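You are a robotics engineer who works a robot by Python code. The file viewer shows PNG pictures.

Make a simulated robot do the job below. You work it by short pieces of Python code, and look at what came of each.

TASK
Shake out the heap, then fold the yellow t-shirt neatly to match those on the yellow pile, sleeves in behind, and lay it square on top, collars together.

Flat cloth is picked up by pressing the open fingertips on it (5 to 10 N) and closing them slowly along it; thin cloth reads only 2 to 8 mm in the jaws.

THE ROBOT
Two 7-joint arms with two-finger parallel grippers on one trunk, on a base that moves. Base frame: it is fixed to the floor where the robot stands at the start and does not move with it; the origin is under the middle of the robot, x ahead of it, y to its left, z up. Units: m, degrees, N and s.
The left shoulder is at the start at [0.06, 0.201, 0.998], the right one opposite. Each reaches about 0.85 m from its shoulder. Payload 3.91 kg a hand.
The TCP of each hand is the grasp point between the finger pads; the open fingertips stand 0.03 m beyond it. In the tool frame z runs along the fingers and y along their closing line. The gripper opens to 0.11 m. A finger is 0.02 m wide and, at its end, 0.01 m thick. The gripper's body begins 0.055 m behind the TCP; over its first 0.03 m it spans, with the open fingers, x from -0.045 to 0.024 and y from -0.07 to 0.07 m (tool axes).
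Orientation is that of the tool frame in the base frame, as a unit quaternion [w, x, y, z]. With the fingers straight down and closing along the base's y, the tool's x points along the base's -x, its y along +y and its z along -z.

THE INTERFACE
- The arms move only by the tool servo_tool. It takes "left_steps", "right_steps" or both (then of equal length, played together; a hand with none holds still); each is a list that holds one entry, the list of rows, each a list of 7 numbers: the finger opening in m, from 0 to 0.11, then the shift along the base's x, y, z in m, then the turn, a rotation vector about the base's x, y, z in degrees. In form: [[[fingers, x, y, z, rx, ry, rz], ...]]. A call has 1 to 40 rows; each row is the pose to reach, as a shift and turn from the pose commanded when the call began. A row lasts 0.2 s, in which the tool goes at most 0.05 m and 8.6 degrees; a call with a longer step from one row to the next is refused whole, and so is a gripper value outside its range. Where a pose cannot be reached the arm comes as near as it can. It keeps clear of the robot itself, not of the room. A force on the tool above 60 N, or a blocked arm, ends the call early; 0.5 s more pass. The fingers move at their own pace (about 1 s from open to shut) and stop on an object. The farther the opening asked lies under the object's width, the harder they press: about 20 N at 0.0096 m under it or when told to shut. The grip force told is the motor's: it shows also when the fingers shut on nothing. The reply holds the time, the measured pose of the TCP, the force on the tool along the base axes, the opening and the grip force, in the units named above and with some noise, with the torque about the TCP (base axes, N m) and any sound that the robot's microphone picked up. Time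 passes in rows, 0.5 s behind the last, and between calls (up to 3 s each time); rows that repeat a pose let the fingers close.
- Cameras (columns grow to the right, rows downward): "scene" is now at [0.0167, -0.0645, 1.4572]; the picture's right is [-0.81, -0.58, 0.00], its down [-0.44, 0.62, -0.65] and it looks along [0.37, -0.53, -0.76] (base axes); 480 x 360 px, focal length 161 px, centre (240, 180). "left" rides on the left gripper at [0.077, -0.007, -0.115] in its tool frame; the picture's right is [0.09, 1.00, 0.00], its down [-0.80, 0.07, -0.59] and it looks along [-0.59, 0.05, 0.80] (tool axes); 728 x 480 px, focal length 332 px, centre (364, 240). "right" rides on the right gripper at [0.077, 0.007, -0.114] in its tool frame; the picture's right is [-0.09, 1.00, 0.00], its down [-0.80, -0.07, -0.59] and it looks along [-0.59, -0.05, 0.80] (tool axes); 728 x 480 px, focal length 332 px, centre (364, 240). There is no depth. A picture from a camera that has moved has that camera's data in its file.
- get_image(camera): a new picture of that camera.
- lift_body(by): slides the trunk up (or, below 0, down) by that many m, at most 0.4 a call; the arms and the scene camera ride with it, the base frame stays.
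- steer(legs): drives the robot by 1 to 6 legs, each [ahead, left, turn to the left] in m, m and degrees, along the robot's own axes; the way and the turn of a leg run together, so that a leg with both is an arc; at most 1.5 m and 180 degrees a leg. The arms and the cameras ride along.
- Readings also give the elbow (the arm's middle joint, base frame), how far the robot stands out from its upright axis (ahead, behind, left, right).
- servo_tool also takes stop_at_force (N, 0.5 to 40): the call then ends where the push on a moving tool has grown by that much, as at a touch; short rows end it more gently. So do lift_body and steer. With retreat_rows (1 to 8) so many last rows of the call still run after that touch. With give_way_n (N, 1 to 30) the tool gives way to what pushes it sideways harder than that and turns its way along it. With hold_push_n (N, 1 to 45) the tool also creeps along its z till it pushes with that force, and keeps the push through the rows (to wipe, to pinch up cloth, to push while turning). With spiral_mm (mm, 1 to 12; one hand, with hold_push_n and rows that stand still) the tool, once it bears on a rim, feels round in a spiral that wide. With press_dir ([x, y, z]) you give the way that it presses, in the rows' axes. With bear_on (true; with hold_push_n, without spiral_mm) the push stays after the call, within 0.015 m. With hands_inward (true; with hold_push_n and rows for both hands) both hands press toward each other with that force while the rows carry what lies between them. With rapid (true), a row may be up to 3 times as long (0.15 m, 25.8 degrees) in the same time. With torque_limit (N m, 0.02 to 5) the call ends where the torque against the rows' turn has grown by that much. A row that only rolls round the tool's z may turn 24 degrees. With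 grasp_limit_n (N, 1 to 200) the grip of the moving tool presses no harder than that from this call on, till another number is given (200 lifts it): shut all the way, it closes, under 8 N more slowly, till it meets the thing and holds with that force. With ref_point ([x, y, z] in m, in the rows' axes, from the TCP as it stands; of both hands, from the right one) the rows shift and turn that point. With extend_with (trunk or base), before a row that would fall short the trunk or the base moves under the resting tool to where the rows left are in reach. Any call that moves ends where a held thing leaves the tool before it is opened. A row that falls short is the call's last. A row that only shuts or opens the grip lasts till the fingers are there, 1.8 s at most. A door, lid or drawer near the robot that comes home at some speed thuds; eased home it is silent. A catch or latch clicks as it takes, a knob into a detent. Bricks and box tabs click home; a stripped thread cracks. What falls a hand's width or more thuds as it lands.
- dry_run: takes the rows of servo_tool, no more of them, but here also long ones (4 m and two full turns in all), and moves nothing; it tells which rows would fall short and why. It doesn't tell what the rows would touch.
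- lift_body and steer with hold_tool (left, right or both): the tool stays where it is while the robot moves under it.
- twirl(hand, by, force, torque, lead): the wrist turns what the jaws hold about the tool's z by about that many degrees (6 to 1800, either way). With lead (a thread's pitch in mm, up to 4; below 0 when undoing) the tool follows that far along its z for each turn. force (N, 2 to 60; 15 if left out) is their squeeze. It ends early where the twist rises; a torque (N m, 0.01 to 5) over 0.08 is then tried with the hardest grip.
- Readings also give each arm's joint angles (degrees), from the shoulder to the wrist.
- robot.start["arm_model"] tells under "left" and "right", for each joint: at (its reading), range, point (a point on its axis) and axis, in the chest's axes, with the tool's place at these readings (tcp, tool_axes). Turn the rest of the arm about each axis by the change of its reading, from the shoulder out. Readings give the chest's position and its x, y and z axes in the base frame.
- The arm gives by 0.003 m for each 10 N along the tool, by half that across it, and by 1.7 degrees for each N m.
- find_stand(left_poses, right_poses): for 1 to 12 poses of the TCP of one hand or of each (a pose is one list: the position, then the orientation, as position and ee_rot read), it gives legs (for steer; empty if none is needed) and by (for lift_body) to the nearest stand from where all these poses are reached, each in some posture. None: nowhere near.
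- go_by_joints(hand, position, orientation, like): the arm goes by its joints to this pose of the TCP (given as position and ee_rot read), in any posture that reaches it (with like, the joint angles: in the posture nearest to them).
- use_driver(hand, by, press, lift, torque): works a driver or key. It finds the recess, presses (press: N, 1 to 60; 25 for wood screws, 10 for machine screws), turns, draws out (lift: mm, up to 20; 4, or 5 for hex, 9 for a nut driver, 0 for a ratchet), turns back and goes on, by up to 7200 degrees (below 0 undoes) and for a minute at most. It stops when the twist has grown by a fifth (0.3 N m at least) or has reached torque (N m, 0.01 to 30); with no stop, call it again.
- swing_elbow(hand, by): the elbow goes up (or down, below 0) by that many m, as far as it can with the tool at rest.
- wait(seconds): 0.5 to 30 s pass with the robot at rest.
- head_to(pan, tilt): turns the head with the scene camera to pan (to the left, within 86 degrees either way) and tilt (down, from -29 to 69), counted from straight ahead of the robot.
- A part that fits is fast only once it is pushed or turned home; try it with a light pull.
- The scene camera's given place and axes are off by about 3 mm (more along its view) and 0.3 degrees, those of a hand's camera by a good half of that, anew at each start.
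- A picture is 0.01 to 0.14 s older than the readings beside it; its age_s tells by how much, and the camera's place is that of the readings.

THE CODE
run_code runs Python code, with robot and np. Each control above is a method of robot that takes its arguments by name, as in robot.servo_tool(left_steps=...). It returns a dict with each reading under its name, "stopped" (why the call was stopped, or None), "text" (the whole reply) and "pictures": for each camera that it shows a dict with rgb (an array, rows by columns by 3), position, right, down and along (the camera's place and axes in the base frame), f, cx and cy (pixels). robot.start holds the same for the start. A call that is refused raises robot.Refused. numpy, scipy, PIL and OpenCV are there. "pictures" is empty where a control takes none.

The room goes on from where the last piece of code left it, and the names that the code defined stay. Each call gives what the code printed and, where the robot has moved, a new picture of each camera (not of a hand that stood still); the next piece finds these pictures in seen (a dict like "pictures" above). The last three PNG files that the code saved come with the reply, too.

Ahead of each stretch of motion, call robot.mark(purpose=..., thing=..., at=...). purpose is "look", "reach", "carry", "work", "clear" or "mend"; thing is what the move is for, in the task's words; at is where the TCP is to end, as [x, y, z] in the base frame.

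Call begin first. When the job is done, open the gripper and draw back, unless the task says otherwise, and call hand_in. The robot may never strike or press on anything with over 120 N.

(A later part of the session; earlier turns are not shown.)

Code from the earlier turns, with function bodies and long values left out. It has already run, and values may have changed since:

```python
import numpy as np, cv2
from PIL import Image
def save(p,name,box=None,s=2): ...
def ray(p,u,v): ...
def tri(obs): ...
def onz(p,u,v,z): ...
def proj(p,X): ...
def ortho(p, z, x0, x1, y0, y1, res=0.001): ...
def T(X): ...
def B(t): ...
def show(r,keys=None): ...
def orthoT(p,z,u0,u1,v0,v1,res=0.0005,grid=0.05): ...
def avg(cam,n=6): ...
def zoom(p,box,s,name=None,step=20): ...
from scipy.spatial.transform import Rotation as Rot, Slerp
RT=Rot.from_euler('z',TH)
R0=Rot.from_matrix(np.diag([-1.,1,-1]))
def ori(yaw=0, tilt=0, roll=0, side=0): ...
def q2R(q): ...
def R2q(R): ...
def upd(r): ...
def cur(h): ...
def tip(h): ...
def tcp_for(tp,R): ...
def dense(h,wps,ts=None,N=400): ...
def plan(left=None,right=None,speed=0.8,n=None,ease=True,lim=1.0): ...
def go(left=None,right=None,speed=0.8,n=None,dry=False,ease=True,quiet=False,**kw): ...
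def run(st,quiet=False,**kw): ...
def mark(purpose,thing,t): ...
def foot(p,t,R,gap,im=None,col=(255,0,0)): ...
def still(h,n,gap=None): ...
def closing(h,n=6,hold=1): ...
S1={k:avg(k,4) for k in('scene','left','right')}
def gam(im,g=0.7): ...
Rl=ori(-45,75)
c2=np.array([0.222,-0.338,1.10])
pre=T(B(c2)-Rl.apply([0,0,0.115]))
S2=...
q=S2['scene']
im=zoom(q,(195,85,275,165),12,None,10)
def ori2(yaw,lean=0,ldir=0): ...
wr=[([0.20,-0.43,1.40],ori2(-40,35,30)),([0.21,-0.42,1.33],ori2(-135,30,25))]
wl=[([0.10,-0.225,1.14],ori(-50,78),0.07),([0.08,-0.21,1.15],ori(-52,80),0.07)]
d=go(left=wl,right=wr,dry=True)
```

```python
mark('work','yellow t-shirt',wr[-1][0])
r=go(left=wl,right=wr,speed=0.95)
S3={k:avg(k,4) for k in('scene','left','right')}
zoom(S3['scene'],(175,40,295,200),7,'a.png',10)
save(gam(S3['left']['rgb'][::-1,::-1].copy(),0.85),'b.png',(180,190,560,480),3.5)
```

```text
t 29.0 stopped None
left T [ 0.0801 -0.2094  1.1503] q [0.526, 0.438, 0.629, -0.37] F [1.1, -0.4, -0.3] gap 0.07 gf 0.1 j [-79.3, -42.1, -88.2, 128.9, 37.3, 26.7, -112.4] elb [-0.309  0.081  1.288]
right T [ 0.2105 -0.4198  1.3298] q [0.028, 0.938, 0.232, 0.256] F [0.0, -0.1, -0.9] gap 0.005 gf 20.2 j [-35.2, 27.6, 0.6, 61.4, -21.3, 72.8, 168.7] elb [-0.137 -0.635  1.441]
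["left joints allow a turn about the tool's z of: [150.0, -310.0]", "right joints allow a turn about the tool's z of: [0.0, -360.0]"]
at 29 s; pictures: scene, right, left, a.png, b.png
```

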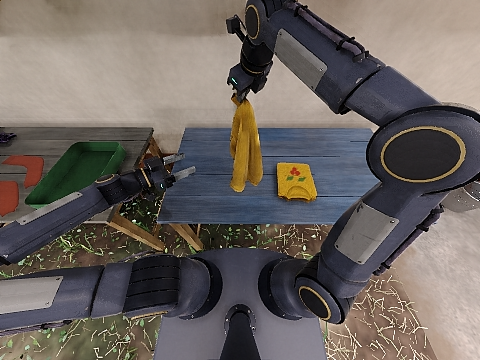

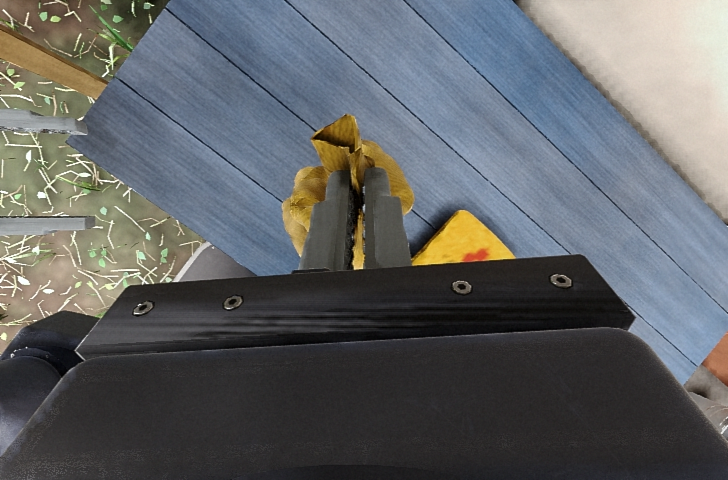

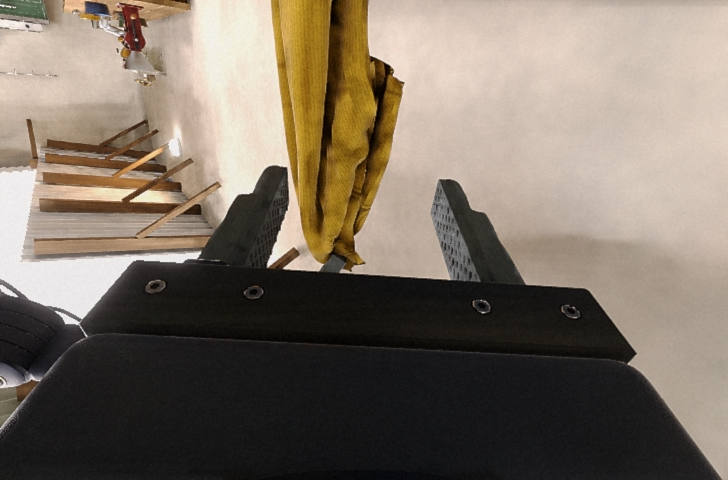

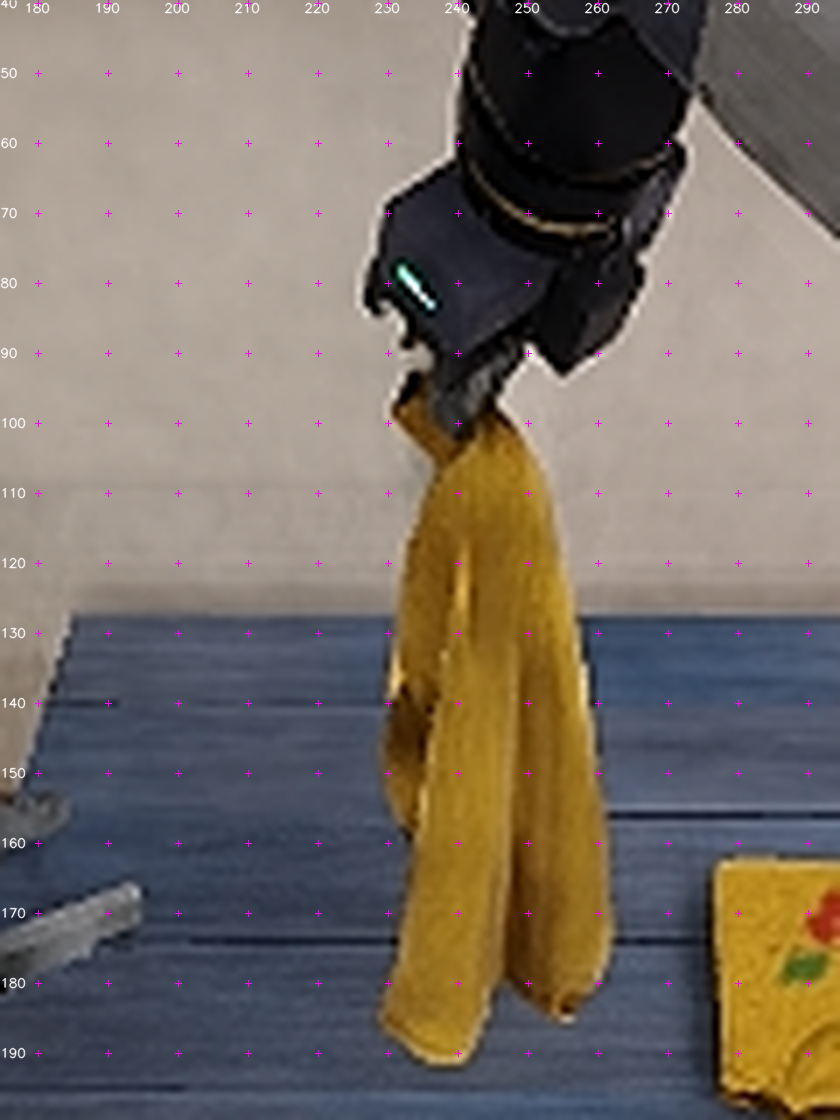

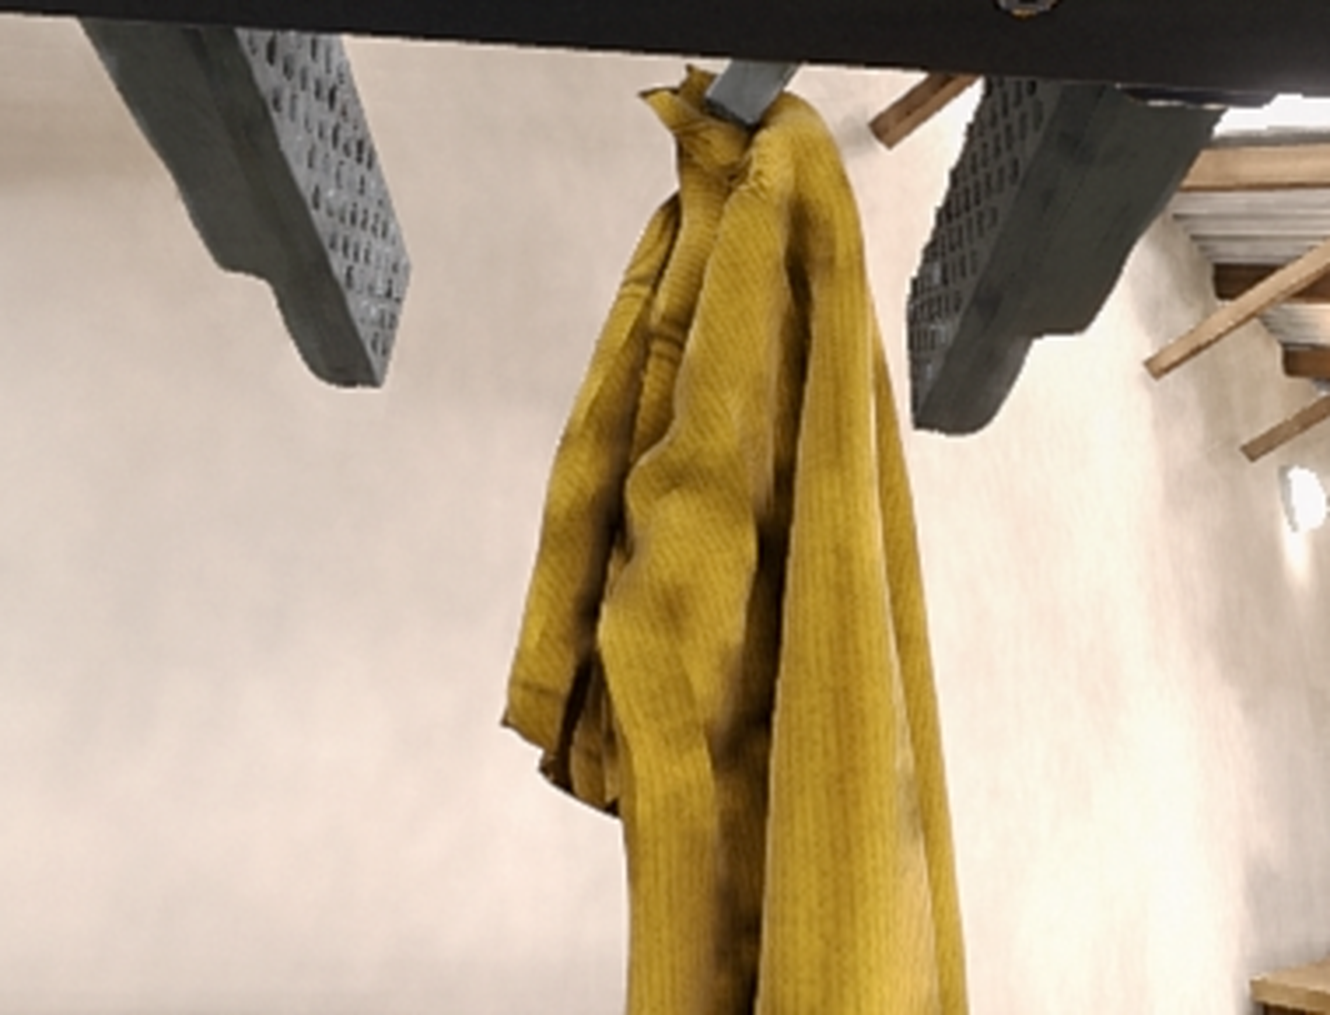

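```python
mark('work','yellow t-shirt',[0.21,-0.42,1.33])
r=go(right=[([0.21,-0.42,1.33],ori2(-75,30,25))],speed=0.95)
S4={k:avg(k,4) for k in('scene','left','right')}
zoom(S4['scene'],(195,80,285,200),9,'a.png',10)
def zr(p,box,s,name,g=0.8,step=20):
    # zoom of an upside-down hand picture, labelled with true pixel numbers
    im=np.array(Image.fromarray(gam(p['rgb'],g)).crop(box).resize((int((box[2]-box[0])*s),int((box[3]-box[1])*s)),Image.LANCZOS))[::-1,::-1].copy()
    H,W=im.shape[:2]
    for x in range(-(-box[0]//step)*step,box[2],step):
        X=W-1-int((x-box[0]+.5)*s);cv2.putText(im,str(x),(X-14,12),0,0.42,(0,120,255),1,cv2.LINE_AA)
        for y in range(-(-box[1]//step)*step,box[3],step):
            cv2.drawMarker(im,(X,H-1-int((y-box[1]+.5)*s)),(255,0,255),cv2.MARKER_CROSS,6,1)
    for y in range(-(-box[1]//step)*step,box[3],step):
        cv2.putText(im,str(y),(0,H-1-int((y-box[1]+.5)*s)+4),0,0.42,(0,120,255),1,cv2.LINE_AA)
    if name: Image.fromarray(im).save(name)
    return im
zr(S4['left'],(230,0,470,285),4,'b.png');
```

```text
t 31.6 stopped None
left T [ 0.0802 -0.2095  1.1502] q [0.526, 0.437, 0.629, -0.37] F [0.9, -0.6, -0.3] gap 0.07 gf 0.1 j [-79.2, -42.0, -88.2, 128.9, 37.3, 26.7, -112.3] elb [-0.309  0.081  1.288]
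right T [ 0.2094 -0.4199  1.33  ] q [0.154, 0.698, 0.668, 0.21] F [-0.1, 0.0, -0.7] gap 0.005 gf 20.0 j [-29.0, 27.6, 11.4, 61.9, -27.5, 73.8, 112.3] elb [-0.127 -0.649  1.436]
["right joints allow a turn about the tool's z of: [60.0, -300.0]"]
at 32 s; pictures: scene, right, a.png, b.png
```

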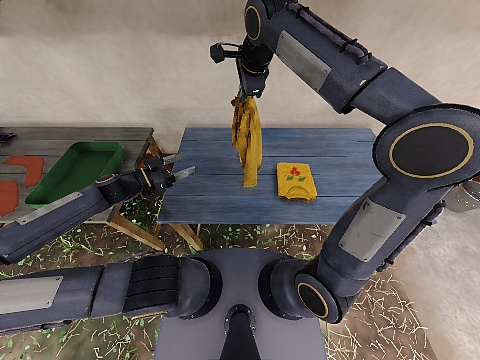

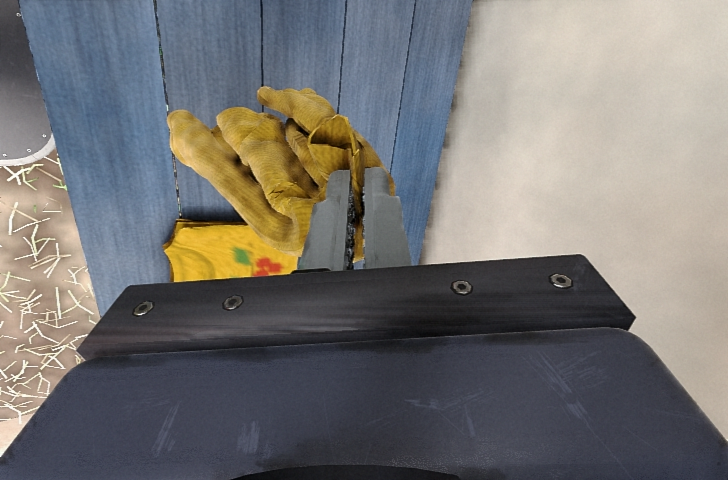

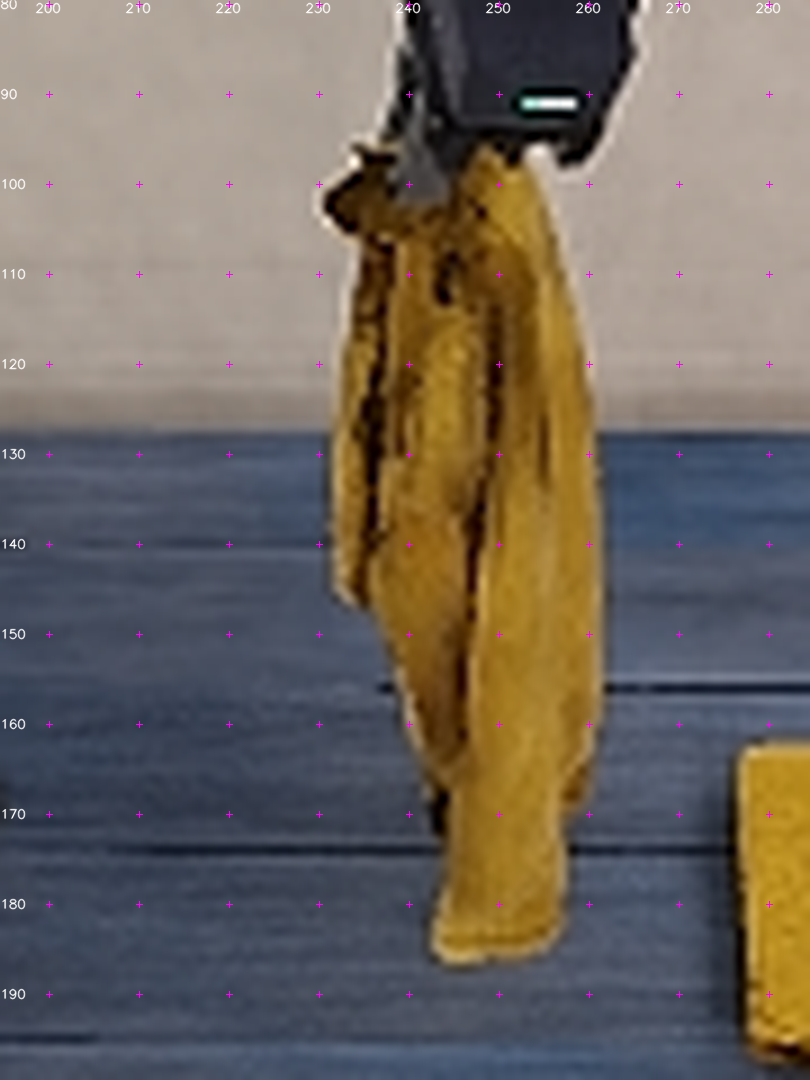

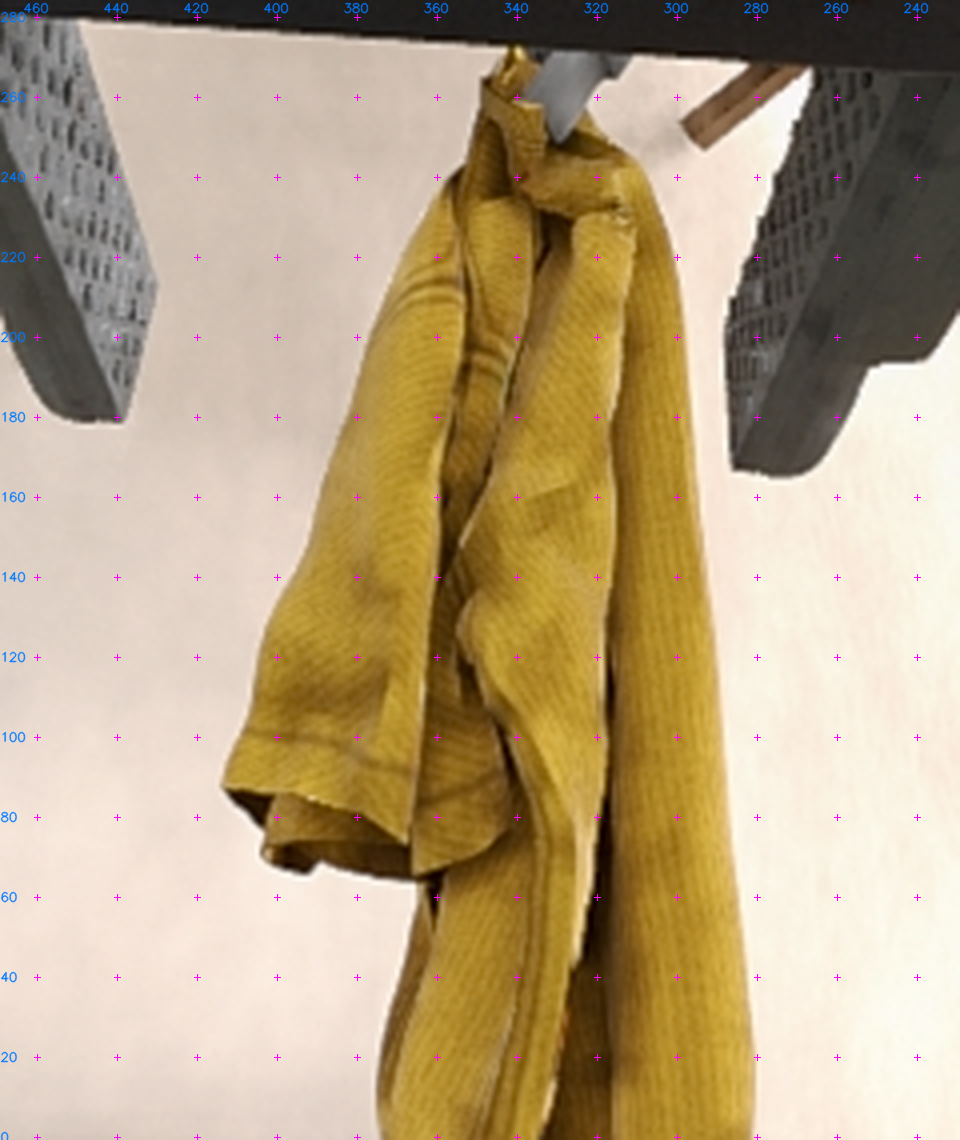

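```python
wr=[([0.21,-0.42,1.44],ori2(-75,45,25))]
wl=[([0.115,-0.275,1.07],ori(-52,72),0.06)]
d=go(left=wl,right=wr,dry=True)
if 'every row' in d['text']:
    mark('reach','yellow t-shirt',wl[-1][0])
    r=go(left=wl,right=wr,speed=0.6)
    S5={k:avg(k,4) for k in('scene','left','right')}
    zoom(S5['scene'],(195,40,285,180),8,'a.png',10)
    zr(S5['left'],(230,0,470,285),4,'b.png');
```

```text
4 rows: every row is in reach
t 34.2 stopped None
left T [ 0.1147 -0.2749  1.0696] q [0.483, 0.46, 0.666, -0.334] F [1.2, -0.7, -0.4] gap 0.0611 gf 0.0 j [-104.3, -51.7, -104.8, 130.3, 33.6, 2.9, -116.0] elb [-0.201  0.099  1.237]
right T [ 0.2106 -0.4198  1.4405] q [0.227, 0.667, 0.639, 0.307] F [0.0, -0.3, -0.9] gap 0.005 gf 19.9 j [-33.3, 25.1, 11.5, 50.7, -30.2, 73.2, 110.7] elb [-0.145 -0.648  1.443]
["left joints allow a turn about the tool's z of: [170.0, -330.0]", "right joints allow a turn about the tool's z of: [60.0, -290.0]"]
at 34 s; pictures: scene, right, left, a.png, b.png
```

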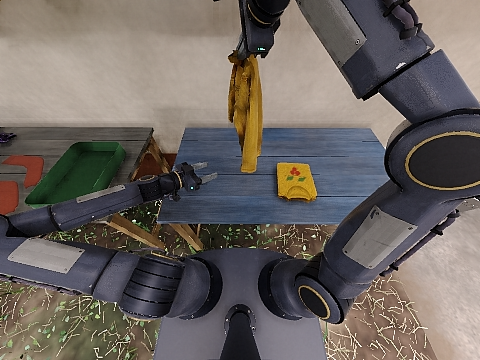

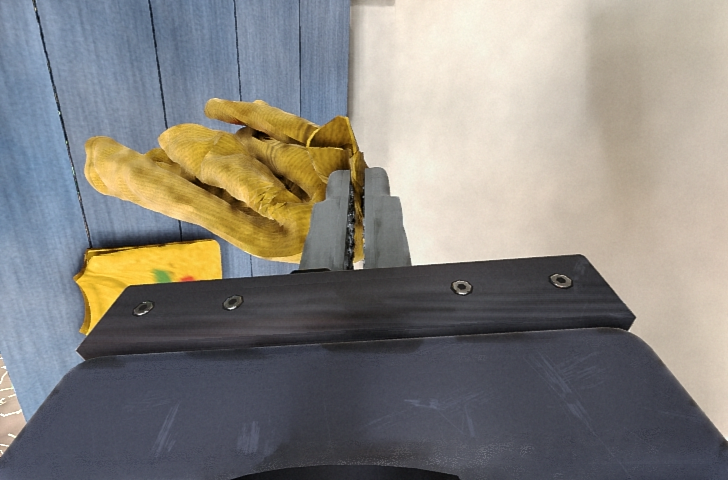

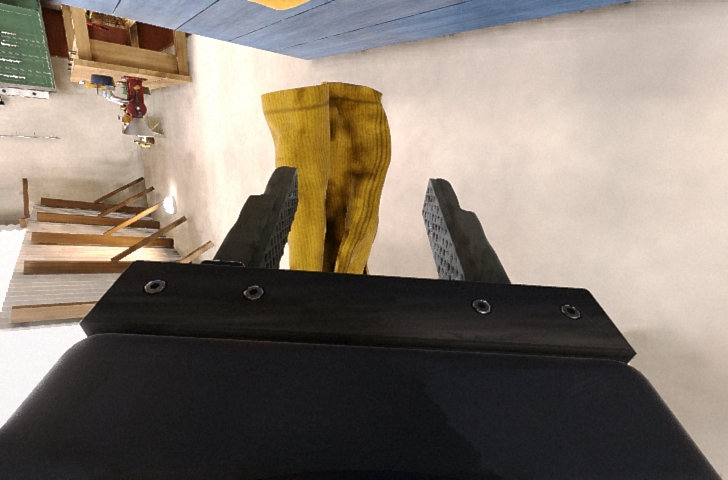

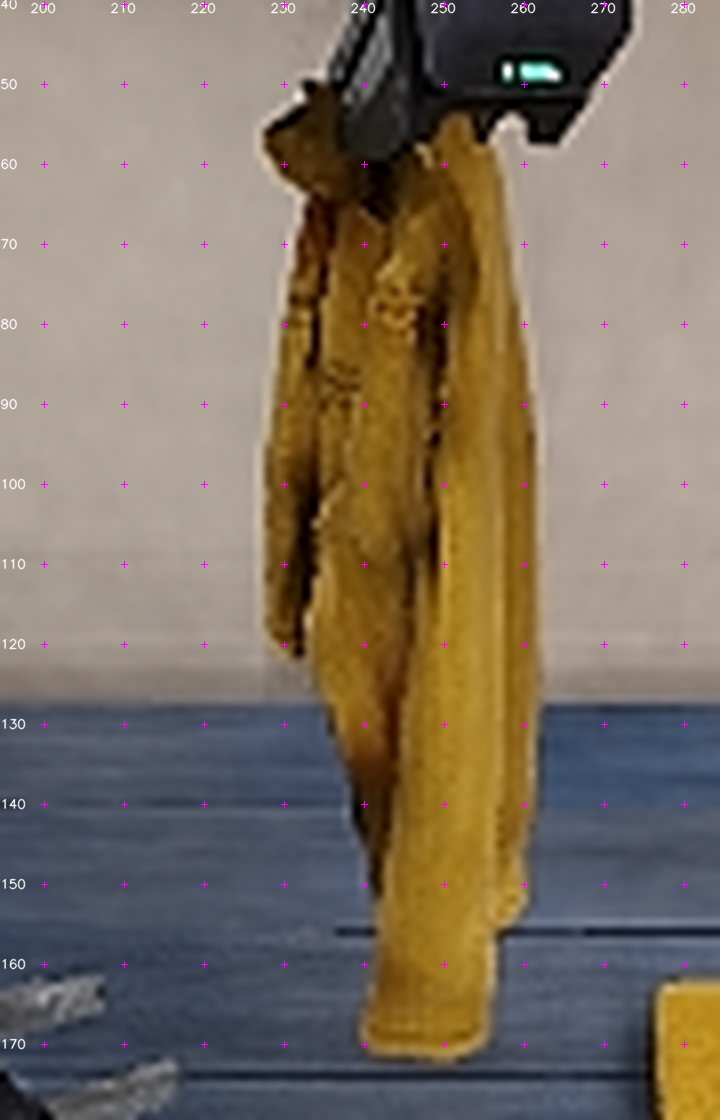

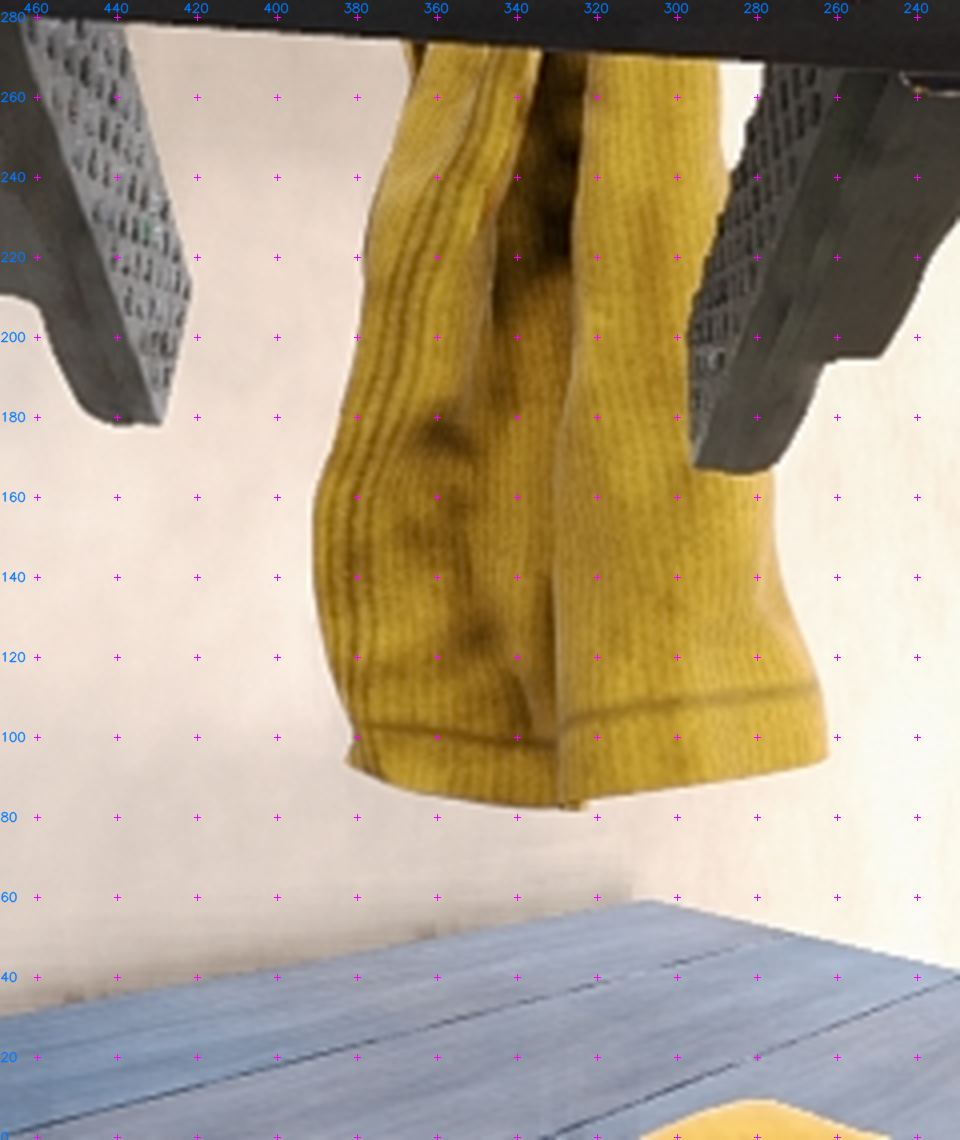

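```python
def epi(src,pts,dst,box,s,rng,name,g=0.8):
    q=dict(dst);q['rgb']=gam(dst['rgb'],g);im=zoom(q,box,s,None,10 if s>7 else 20)
    for k,a in enumerate(pts):
        o,d=ray(src,*a);col=[(0,255,255),(255,0,0),(0,255,0),(255,255,255)][k%4]
        for t in rng:
            u,v=proj(dst,o+d*t);c=(int((u-box[0]+.5)*s),int((v-box[1]+.5)*s))
            cv2.circle(im,c,2,col,-1);cv2.putText(im,'%d'%round(t*100),(c[0],c[1]-4),0,0.36,col,1)
    Image.fromarray(im).save(name)
pts=[(382,94),(391,150),(329,84),(378,225)]
epi(S5['left'],pts,S5['scene'],(215,115,275,180),15,np.arange(0.2,0.37,0.02),'a.png')
epi(S5['left'],pts,S5['right'],(60,70,330,270),5,np.arange(0.2,0.37,0.02),'b.png')
```

```text
at 34 s; pictures: a.png, b.png
```

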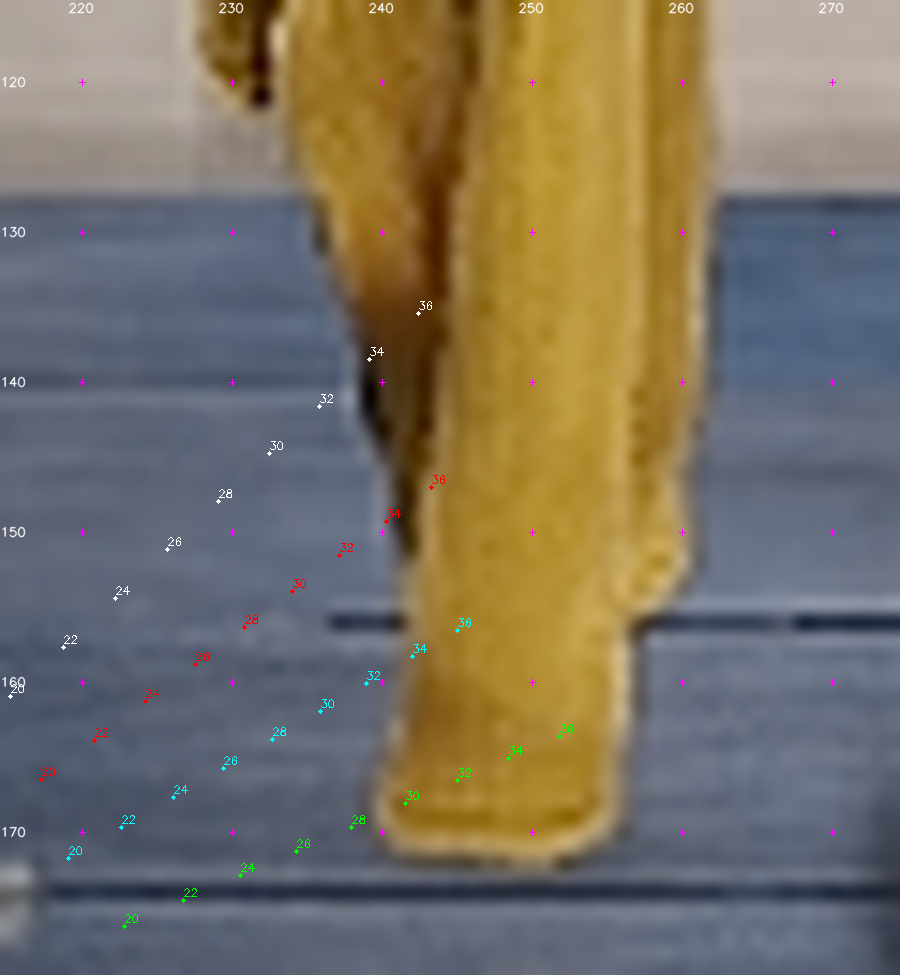

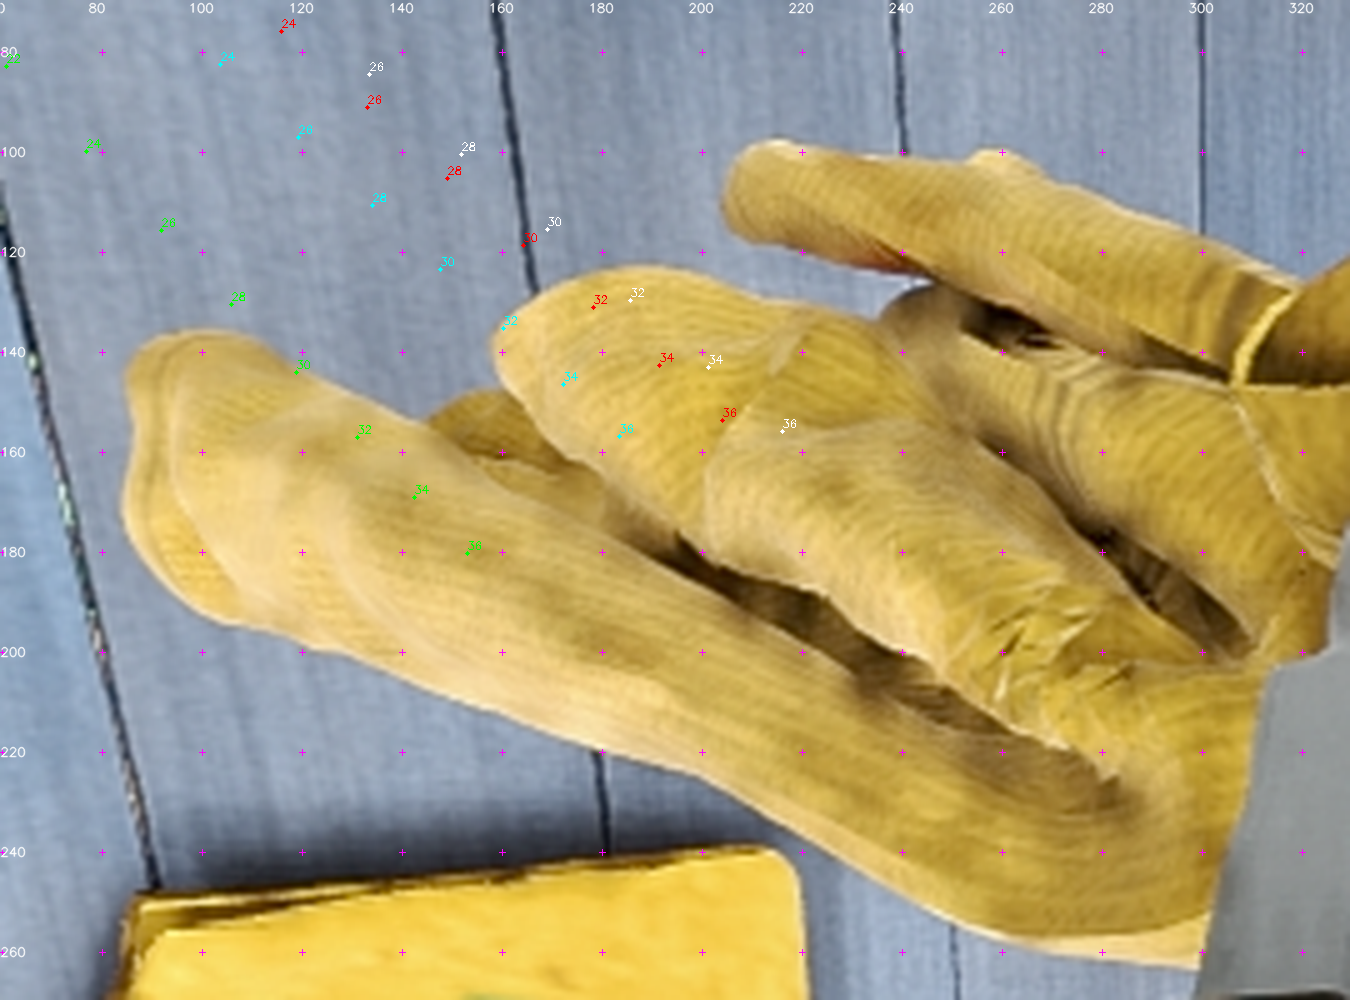

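```python
for a,ts in[((382,94),(0.34,0.36,0.38)),((329,84),(0.29,0.335)),((355,85),(0.34,))]:
    o,d=ray(S5['left'],*a);print(a,[np.round(T(o+d*t),3) for t in ts])
print(tri([(S5['left'],362,85),(S5['right'],160,148)]))
print('tip',tip('right'))
wr=[([0.18,-0.44,1.43],ori2(-10,42,75))]
wl=[([0.17,-0.24,1.065],ori(-80,72),0.05)]
d=go(left=wl,right=wr,dry=True)
```

```text
(382, 94) [array([ 0.255, -0.424,  0.998]), array([ 0.268, -0.439,  0.996]), array([ 0.282, -0.454,  0.994])]
(329, 84) [array([ 0.188, -0.413,  0.999]), array([ 0.213, -0.45 ,  0.995])]
(355, 85) [array([ 0.235, -0.44 ,  0.993])]
(array([ 0.61658516, -0.45766552,  0.99329308]), [np.float64(0.003196068799158326), np.float64(0.003196068799158097)])
tip [ 0.2298364  -0.41095389  1.41925554]
10 rows: every row is in reach
at 35 s; pictures: scene
```

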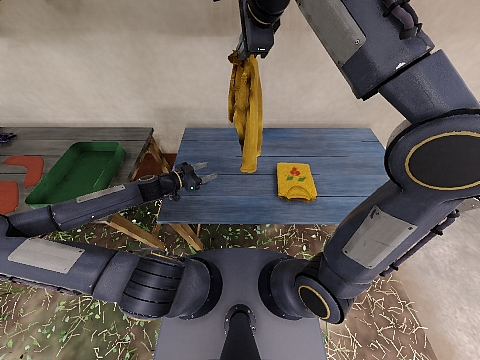

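```python
wl=[([0.19,-0.26,1.055],ori(-80,72),0.05)]
mark('reach','yellow t-shirt',wl[-1][0])
r=go(left=wl,right=wr,speed=0.9)
S6={k:avg(k,4) for k in('scene','left','right')}
zoom(S6['scene'],(195,50,285,190),8,'a.png',10)
zr(S6['left'],(230,0,470,285),4,'b.png');
```

```text
t 37.0 stopped None
left T [ 0.1904 -0.2606  1.055 ] q [0.387, 0.608, 0.532, -0.445] F [0.4, -1.7, 0.4] gap 0.0521 gf 0.0 j [-126.1, -54.9, -123.7, 93.6, 12.5, 50.0, -103.5] elb [-0.104  0.063  1.234]
right T [ 0.1803 -0.4404  1.429 ] q [0.111, 0.224, 0.906, 0.341] F [0.0, -0.1, -0.9] gap 0.005 gf 20.1 j [-13.0, 30.3, 29.7, 39.5, -3.9, 92.7, 44.0] elb [-0.099 -0.68   1.415]
["left joints allow a turn about the tool's z of: [100.0, -280.0]", "right joints allow a turn about the tool's z of: [130.0, -230.0]"]
at 37 s; pictures: scene, right, left, a.png, b.png
```

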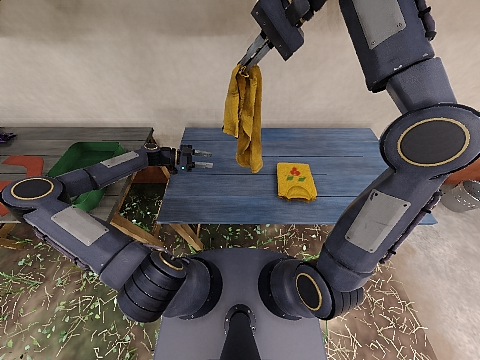

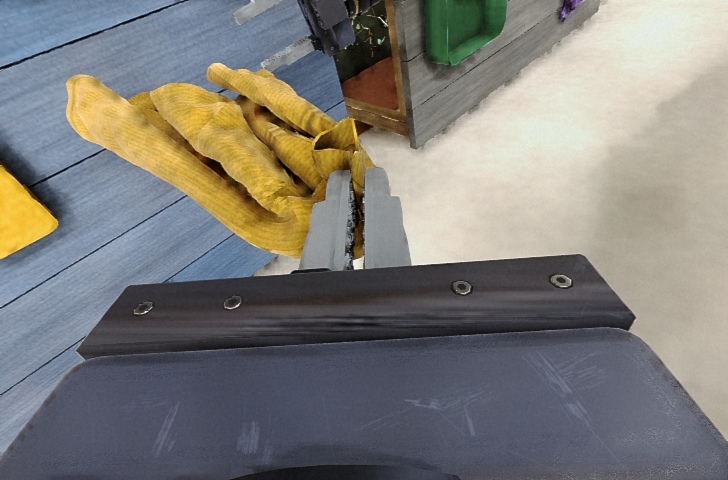

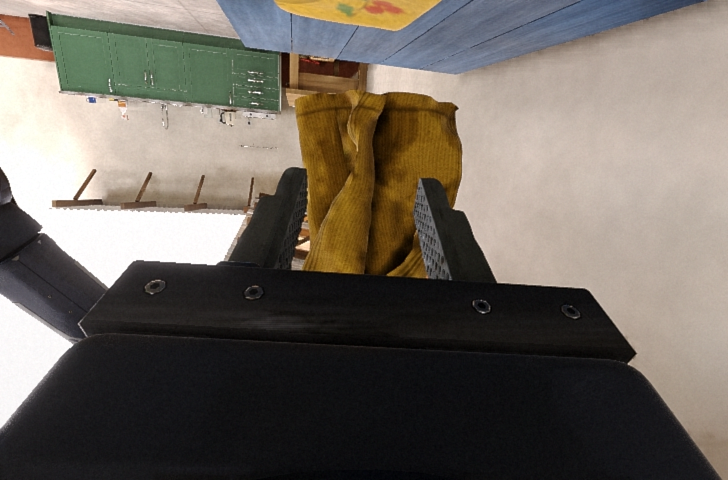

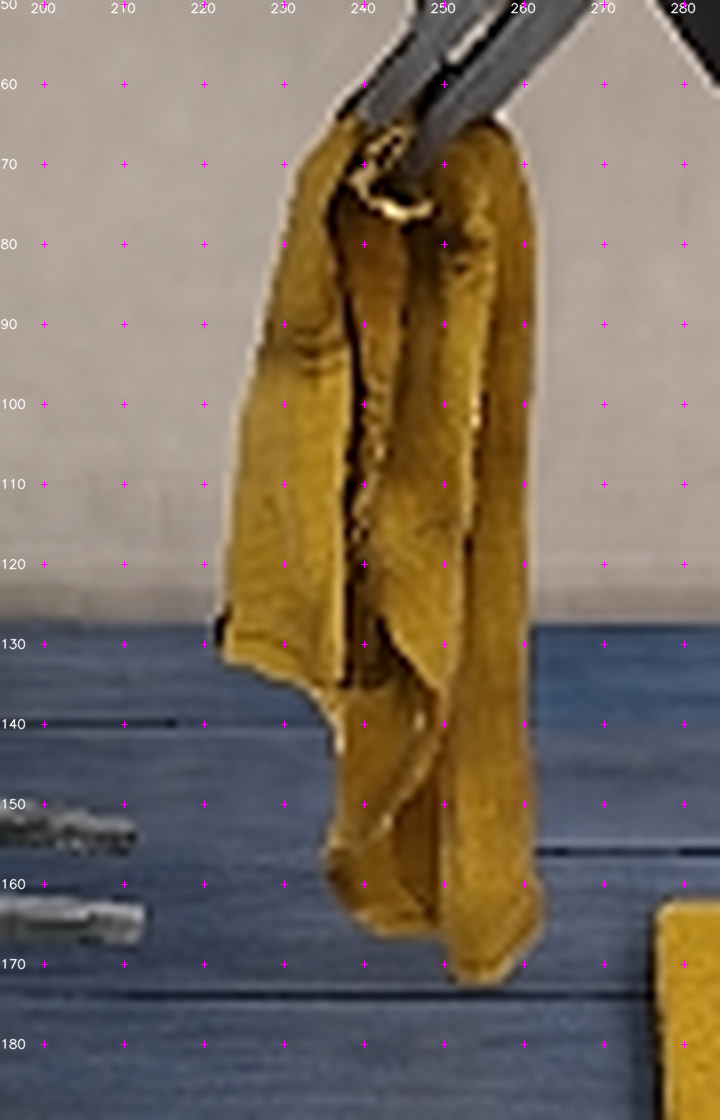

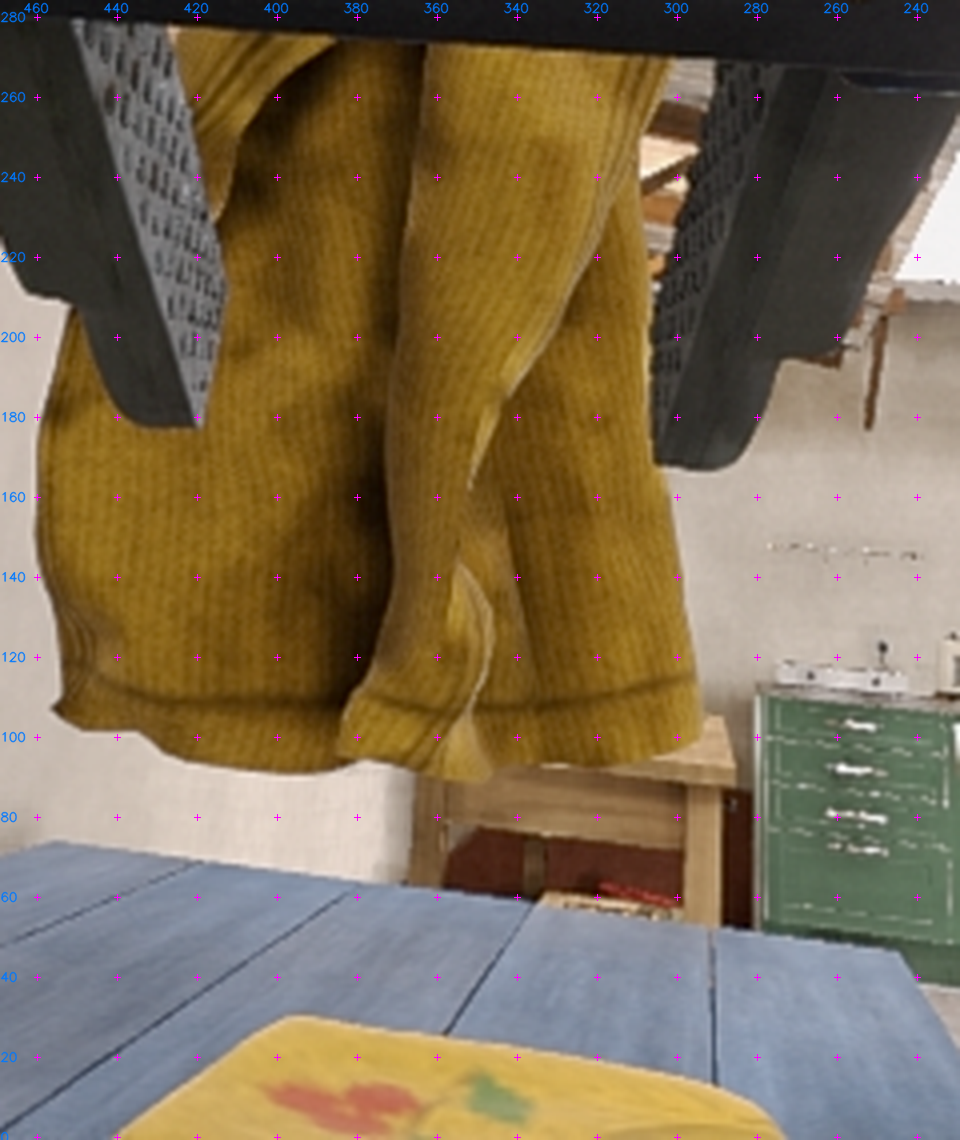

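```python
pts=[(360,94),(384,96),(354,140),(456,106)]
epi(S6['left'],pts,S6['scene'],(215,120,275,180),15,np.arange(0.2,0.37,0.02),'a.png')
for a in pts:
    o,d=ray(S6['left'],*a);print(a,[np.round(T(o+d*t),3) for t in (0.24,0.26,0.28)])
```

```text
(360, 94) [array([ 0.204, -0.366,  0.995]), array([ 0.207, -0.385,  0.993]), array([ 0.211, -0.405,  0.991])]
(384, 96) [array([ 0.219, -0.362,  0.995]), array([ 0.224, -0.382,  0.993]), array([ 0.229, -0.401,  0.991])]
(354, 140) [array([ 0.202, -0.367,  1.024]), array([ 0.205, -0.386,  1.025]), array([ 0.209, -0.406,  1.026])]
(456, 106) [array([ 0.264, -0.346,  0.998]), array([ 0.272, -0.364,  0.996]), array([ 0.281, -0.382,  0.994])]
at 37 s; pictures: a.png
```

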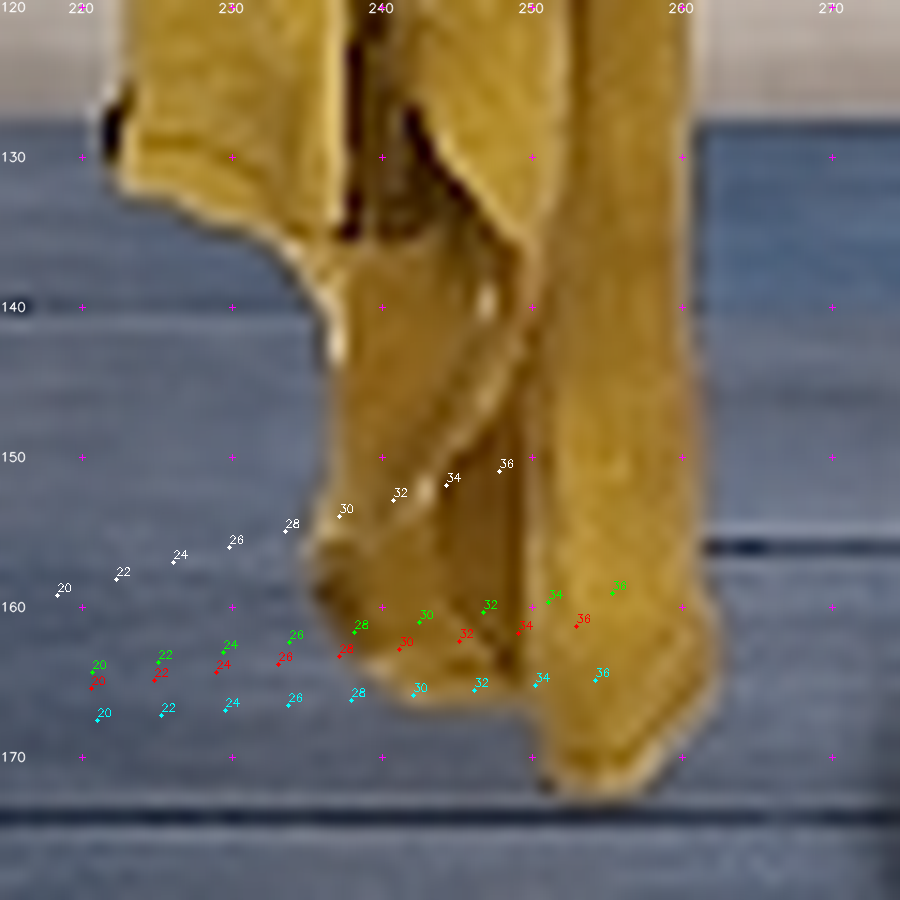

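```python
Rl=ori(-80,74)
tp=np.array([0.221,-0.428,1.004]);t1=tcp_for(tp,Rl)
mark('reach','yellow t-shirt',t1)
r=go(left=[(T(B(t1)-Rl.apply([0,0,0.06])),Rl,0.046),(t1,Rl,0.046)],speed=0.5)
S7={k:avg(k,3) for k in('scene','left')}
zoom(S7['scene'],(205,120,275,185),12,'a.png',10)
zr(S7['left'],(230,60,500,285),4,'b.png');
```

```text
t 38.6 stopped None
left T [ 0.209  -0.3659  1.0225] q [0.398, 0.601, 0.527, -0.45] F [0.0, -1.4, 0.1] gap 0.0462 gf 0.1 j [-129.3, -83.9, -102.0, 94.4, -37.3, 39.7, -67.3] elb [-0.053  0.043  1.073]
right T [ 0.1798 -0.4409  1.4296] q [0.112, 0.224, 0.906, 0.341] F [-0.1, 0.1, -0.6] gap 0.005 gf 20.3 j [-12.2, 30.4, 31.6, 39.8, -5.0, 92.4, 44.6] elb [-0.098 -0.683  1.415]
['left hand out of reach, approached as far as the arm can: row 5 (row 5: joint 1, 2 at its end (1 is at the shoulder); short by 0.006 m and 0.0 degrees)', "left joints allow a turn about the tool's z of: [100.0, -240.0]"]
at 39 s; pictures: scene, left, a.png, b.png
```

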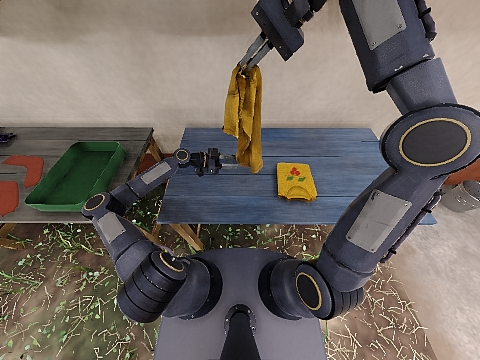

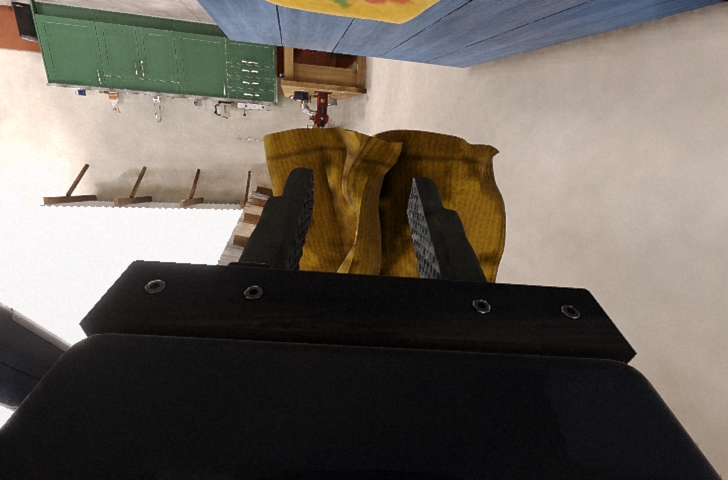

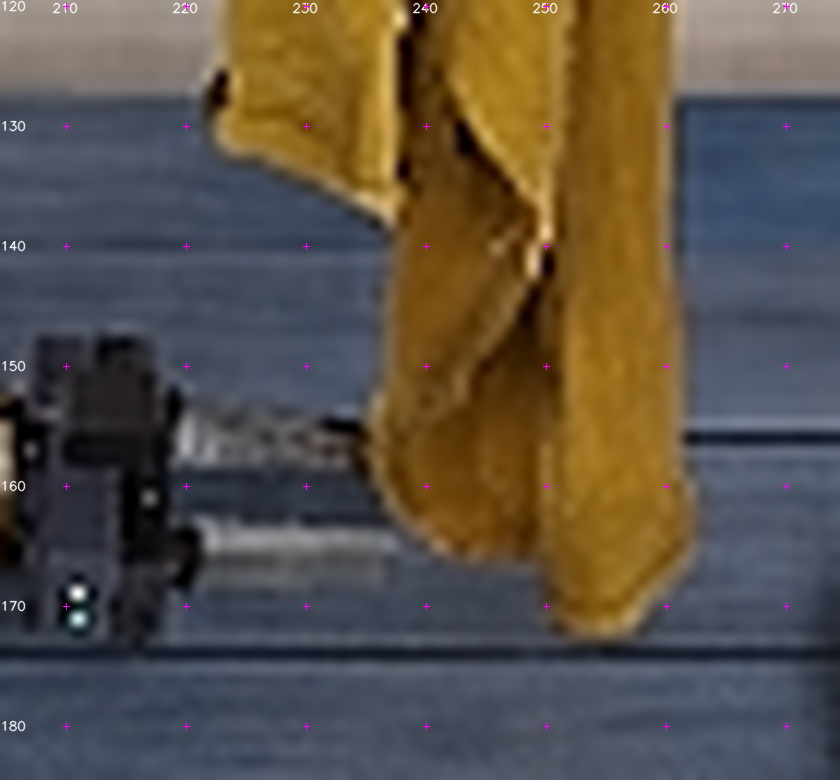

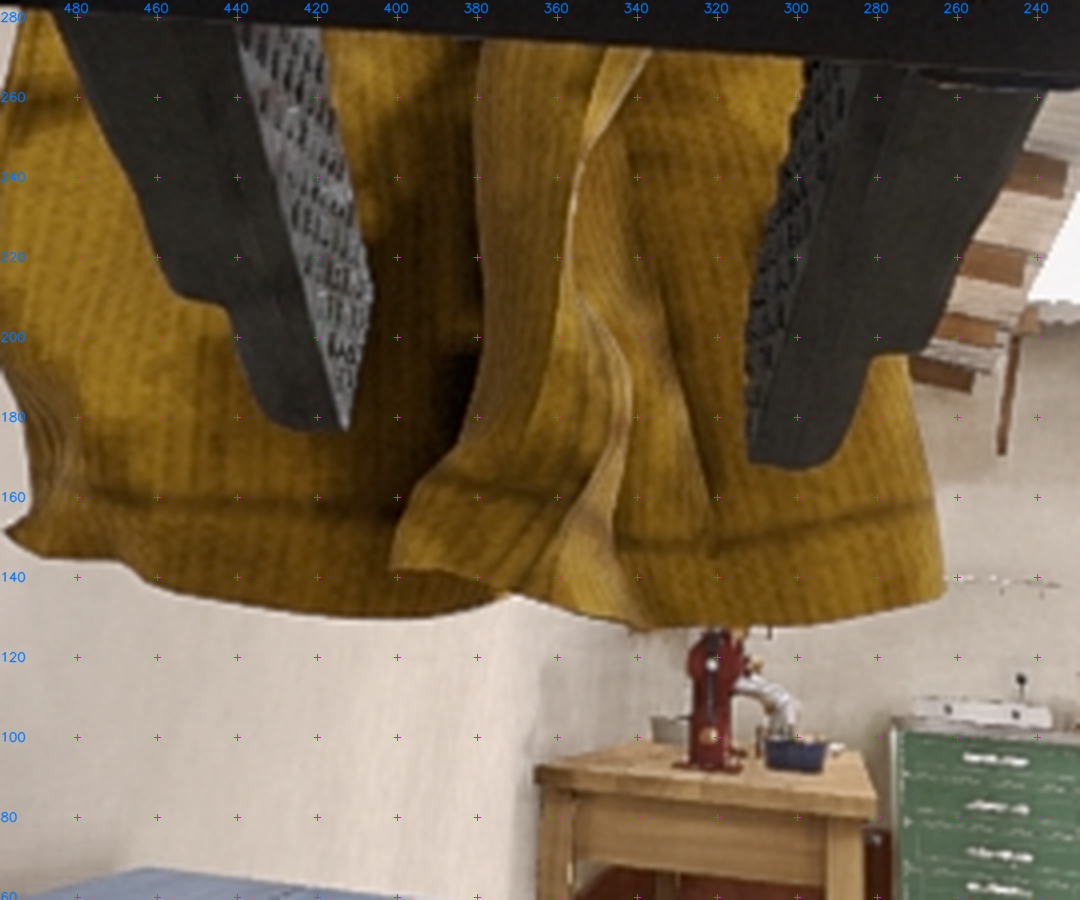

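```python
for a,b in[((384,96),(401,142)),((360,94),(367,135)),((354,142),(355,212)),((456,106),(498,151))]:
    x,e=tri([(S6['left'],*a),(S7['left'],*b)]);print(np.round(T(x),4),np.round(e,4))
print(tip('left'))
```

```text
[ 0.231  -0.4023  0.9904] [0.0019 0.0019]
[ 0.2168 -0.4227  0.9891] [0.0029 0.0029]
[ 0.2106 -0.4053  1.0271] [0.0019 0.0019]
[ 0.2964 -0.4157  0.9917] [0.0003 0.0003]
[ 0.21413006 -0.39428638  1.01415784]
at 39 s; pictures: none, as the robot has not moved
```

```python
p,R_=cur('right')
mark('reach','yellow t-shirt',p+[-0.007,0.038,0.010])
r=go(right=[(p+[-0.007,0.038,0.010],R_)],n=5)
S8={k:avg(k,2) for k in('scene','left')}
zoom(S8['scene'],(205,120,275,185),12,'a.png',10)
zr(S8['left'],(230,60,500,285),4,'b.png');
```

```text
t 40.2 stopped None
left T [ 0.2093 -0.366   1.0219] q [0.397, 0.602, 0.527, -0.45] F [0.1, -1.5, 0.3] gap 0.0462 gf 0.1 j [-129.3, -83.9, -102.1, 94.3, -37.1, 39.7, -67.6] elb [-0.053  0.043  1.073]
right T [ 0.1735 -0.4029  1.4397] q [0.112, 0.224, 0.906, 0.341] F [-0.1, -0.1, -1.0] gap 0.005 gf 20.0 j [-18.7, 33.1, 30.5, 35.9, -7.5, 92.7, 48.6] elb [-0.09  -0.658  1.415]
["right joints allow a turn about the tool's z of: [130.0, -230.0]"]
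at 40 s; pictures: scene, right, a.png, b.png
```

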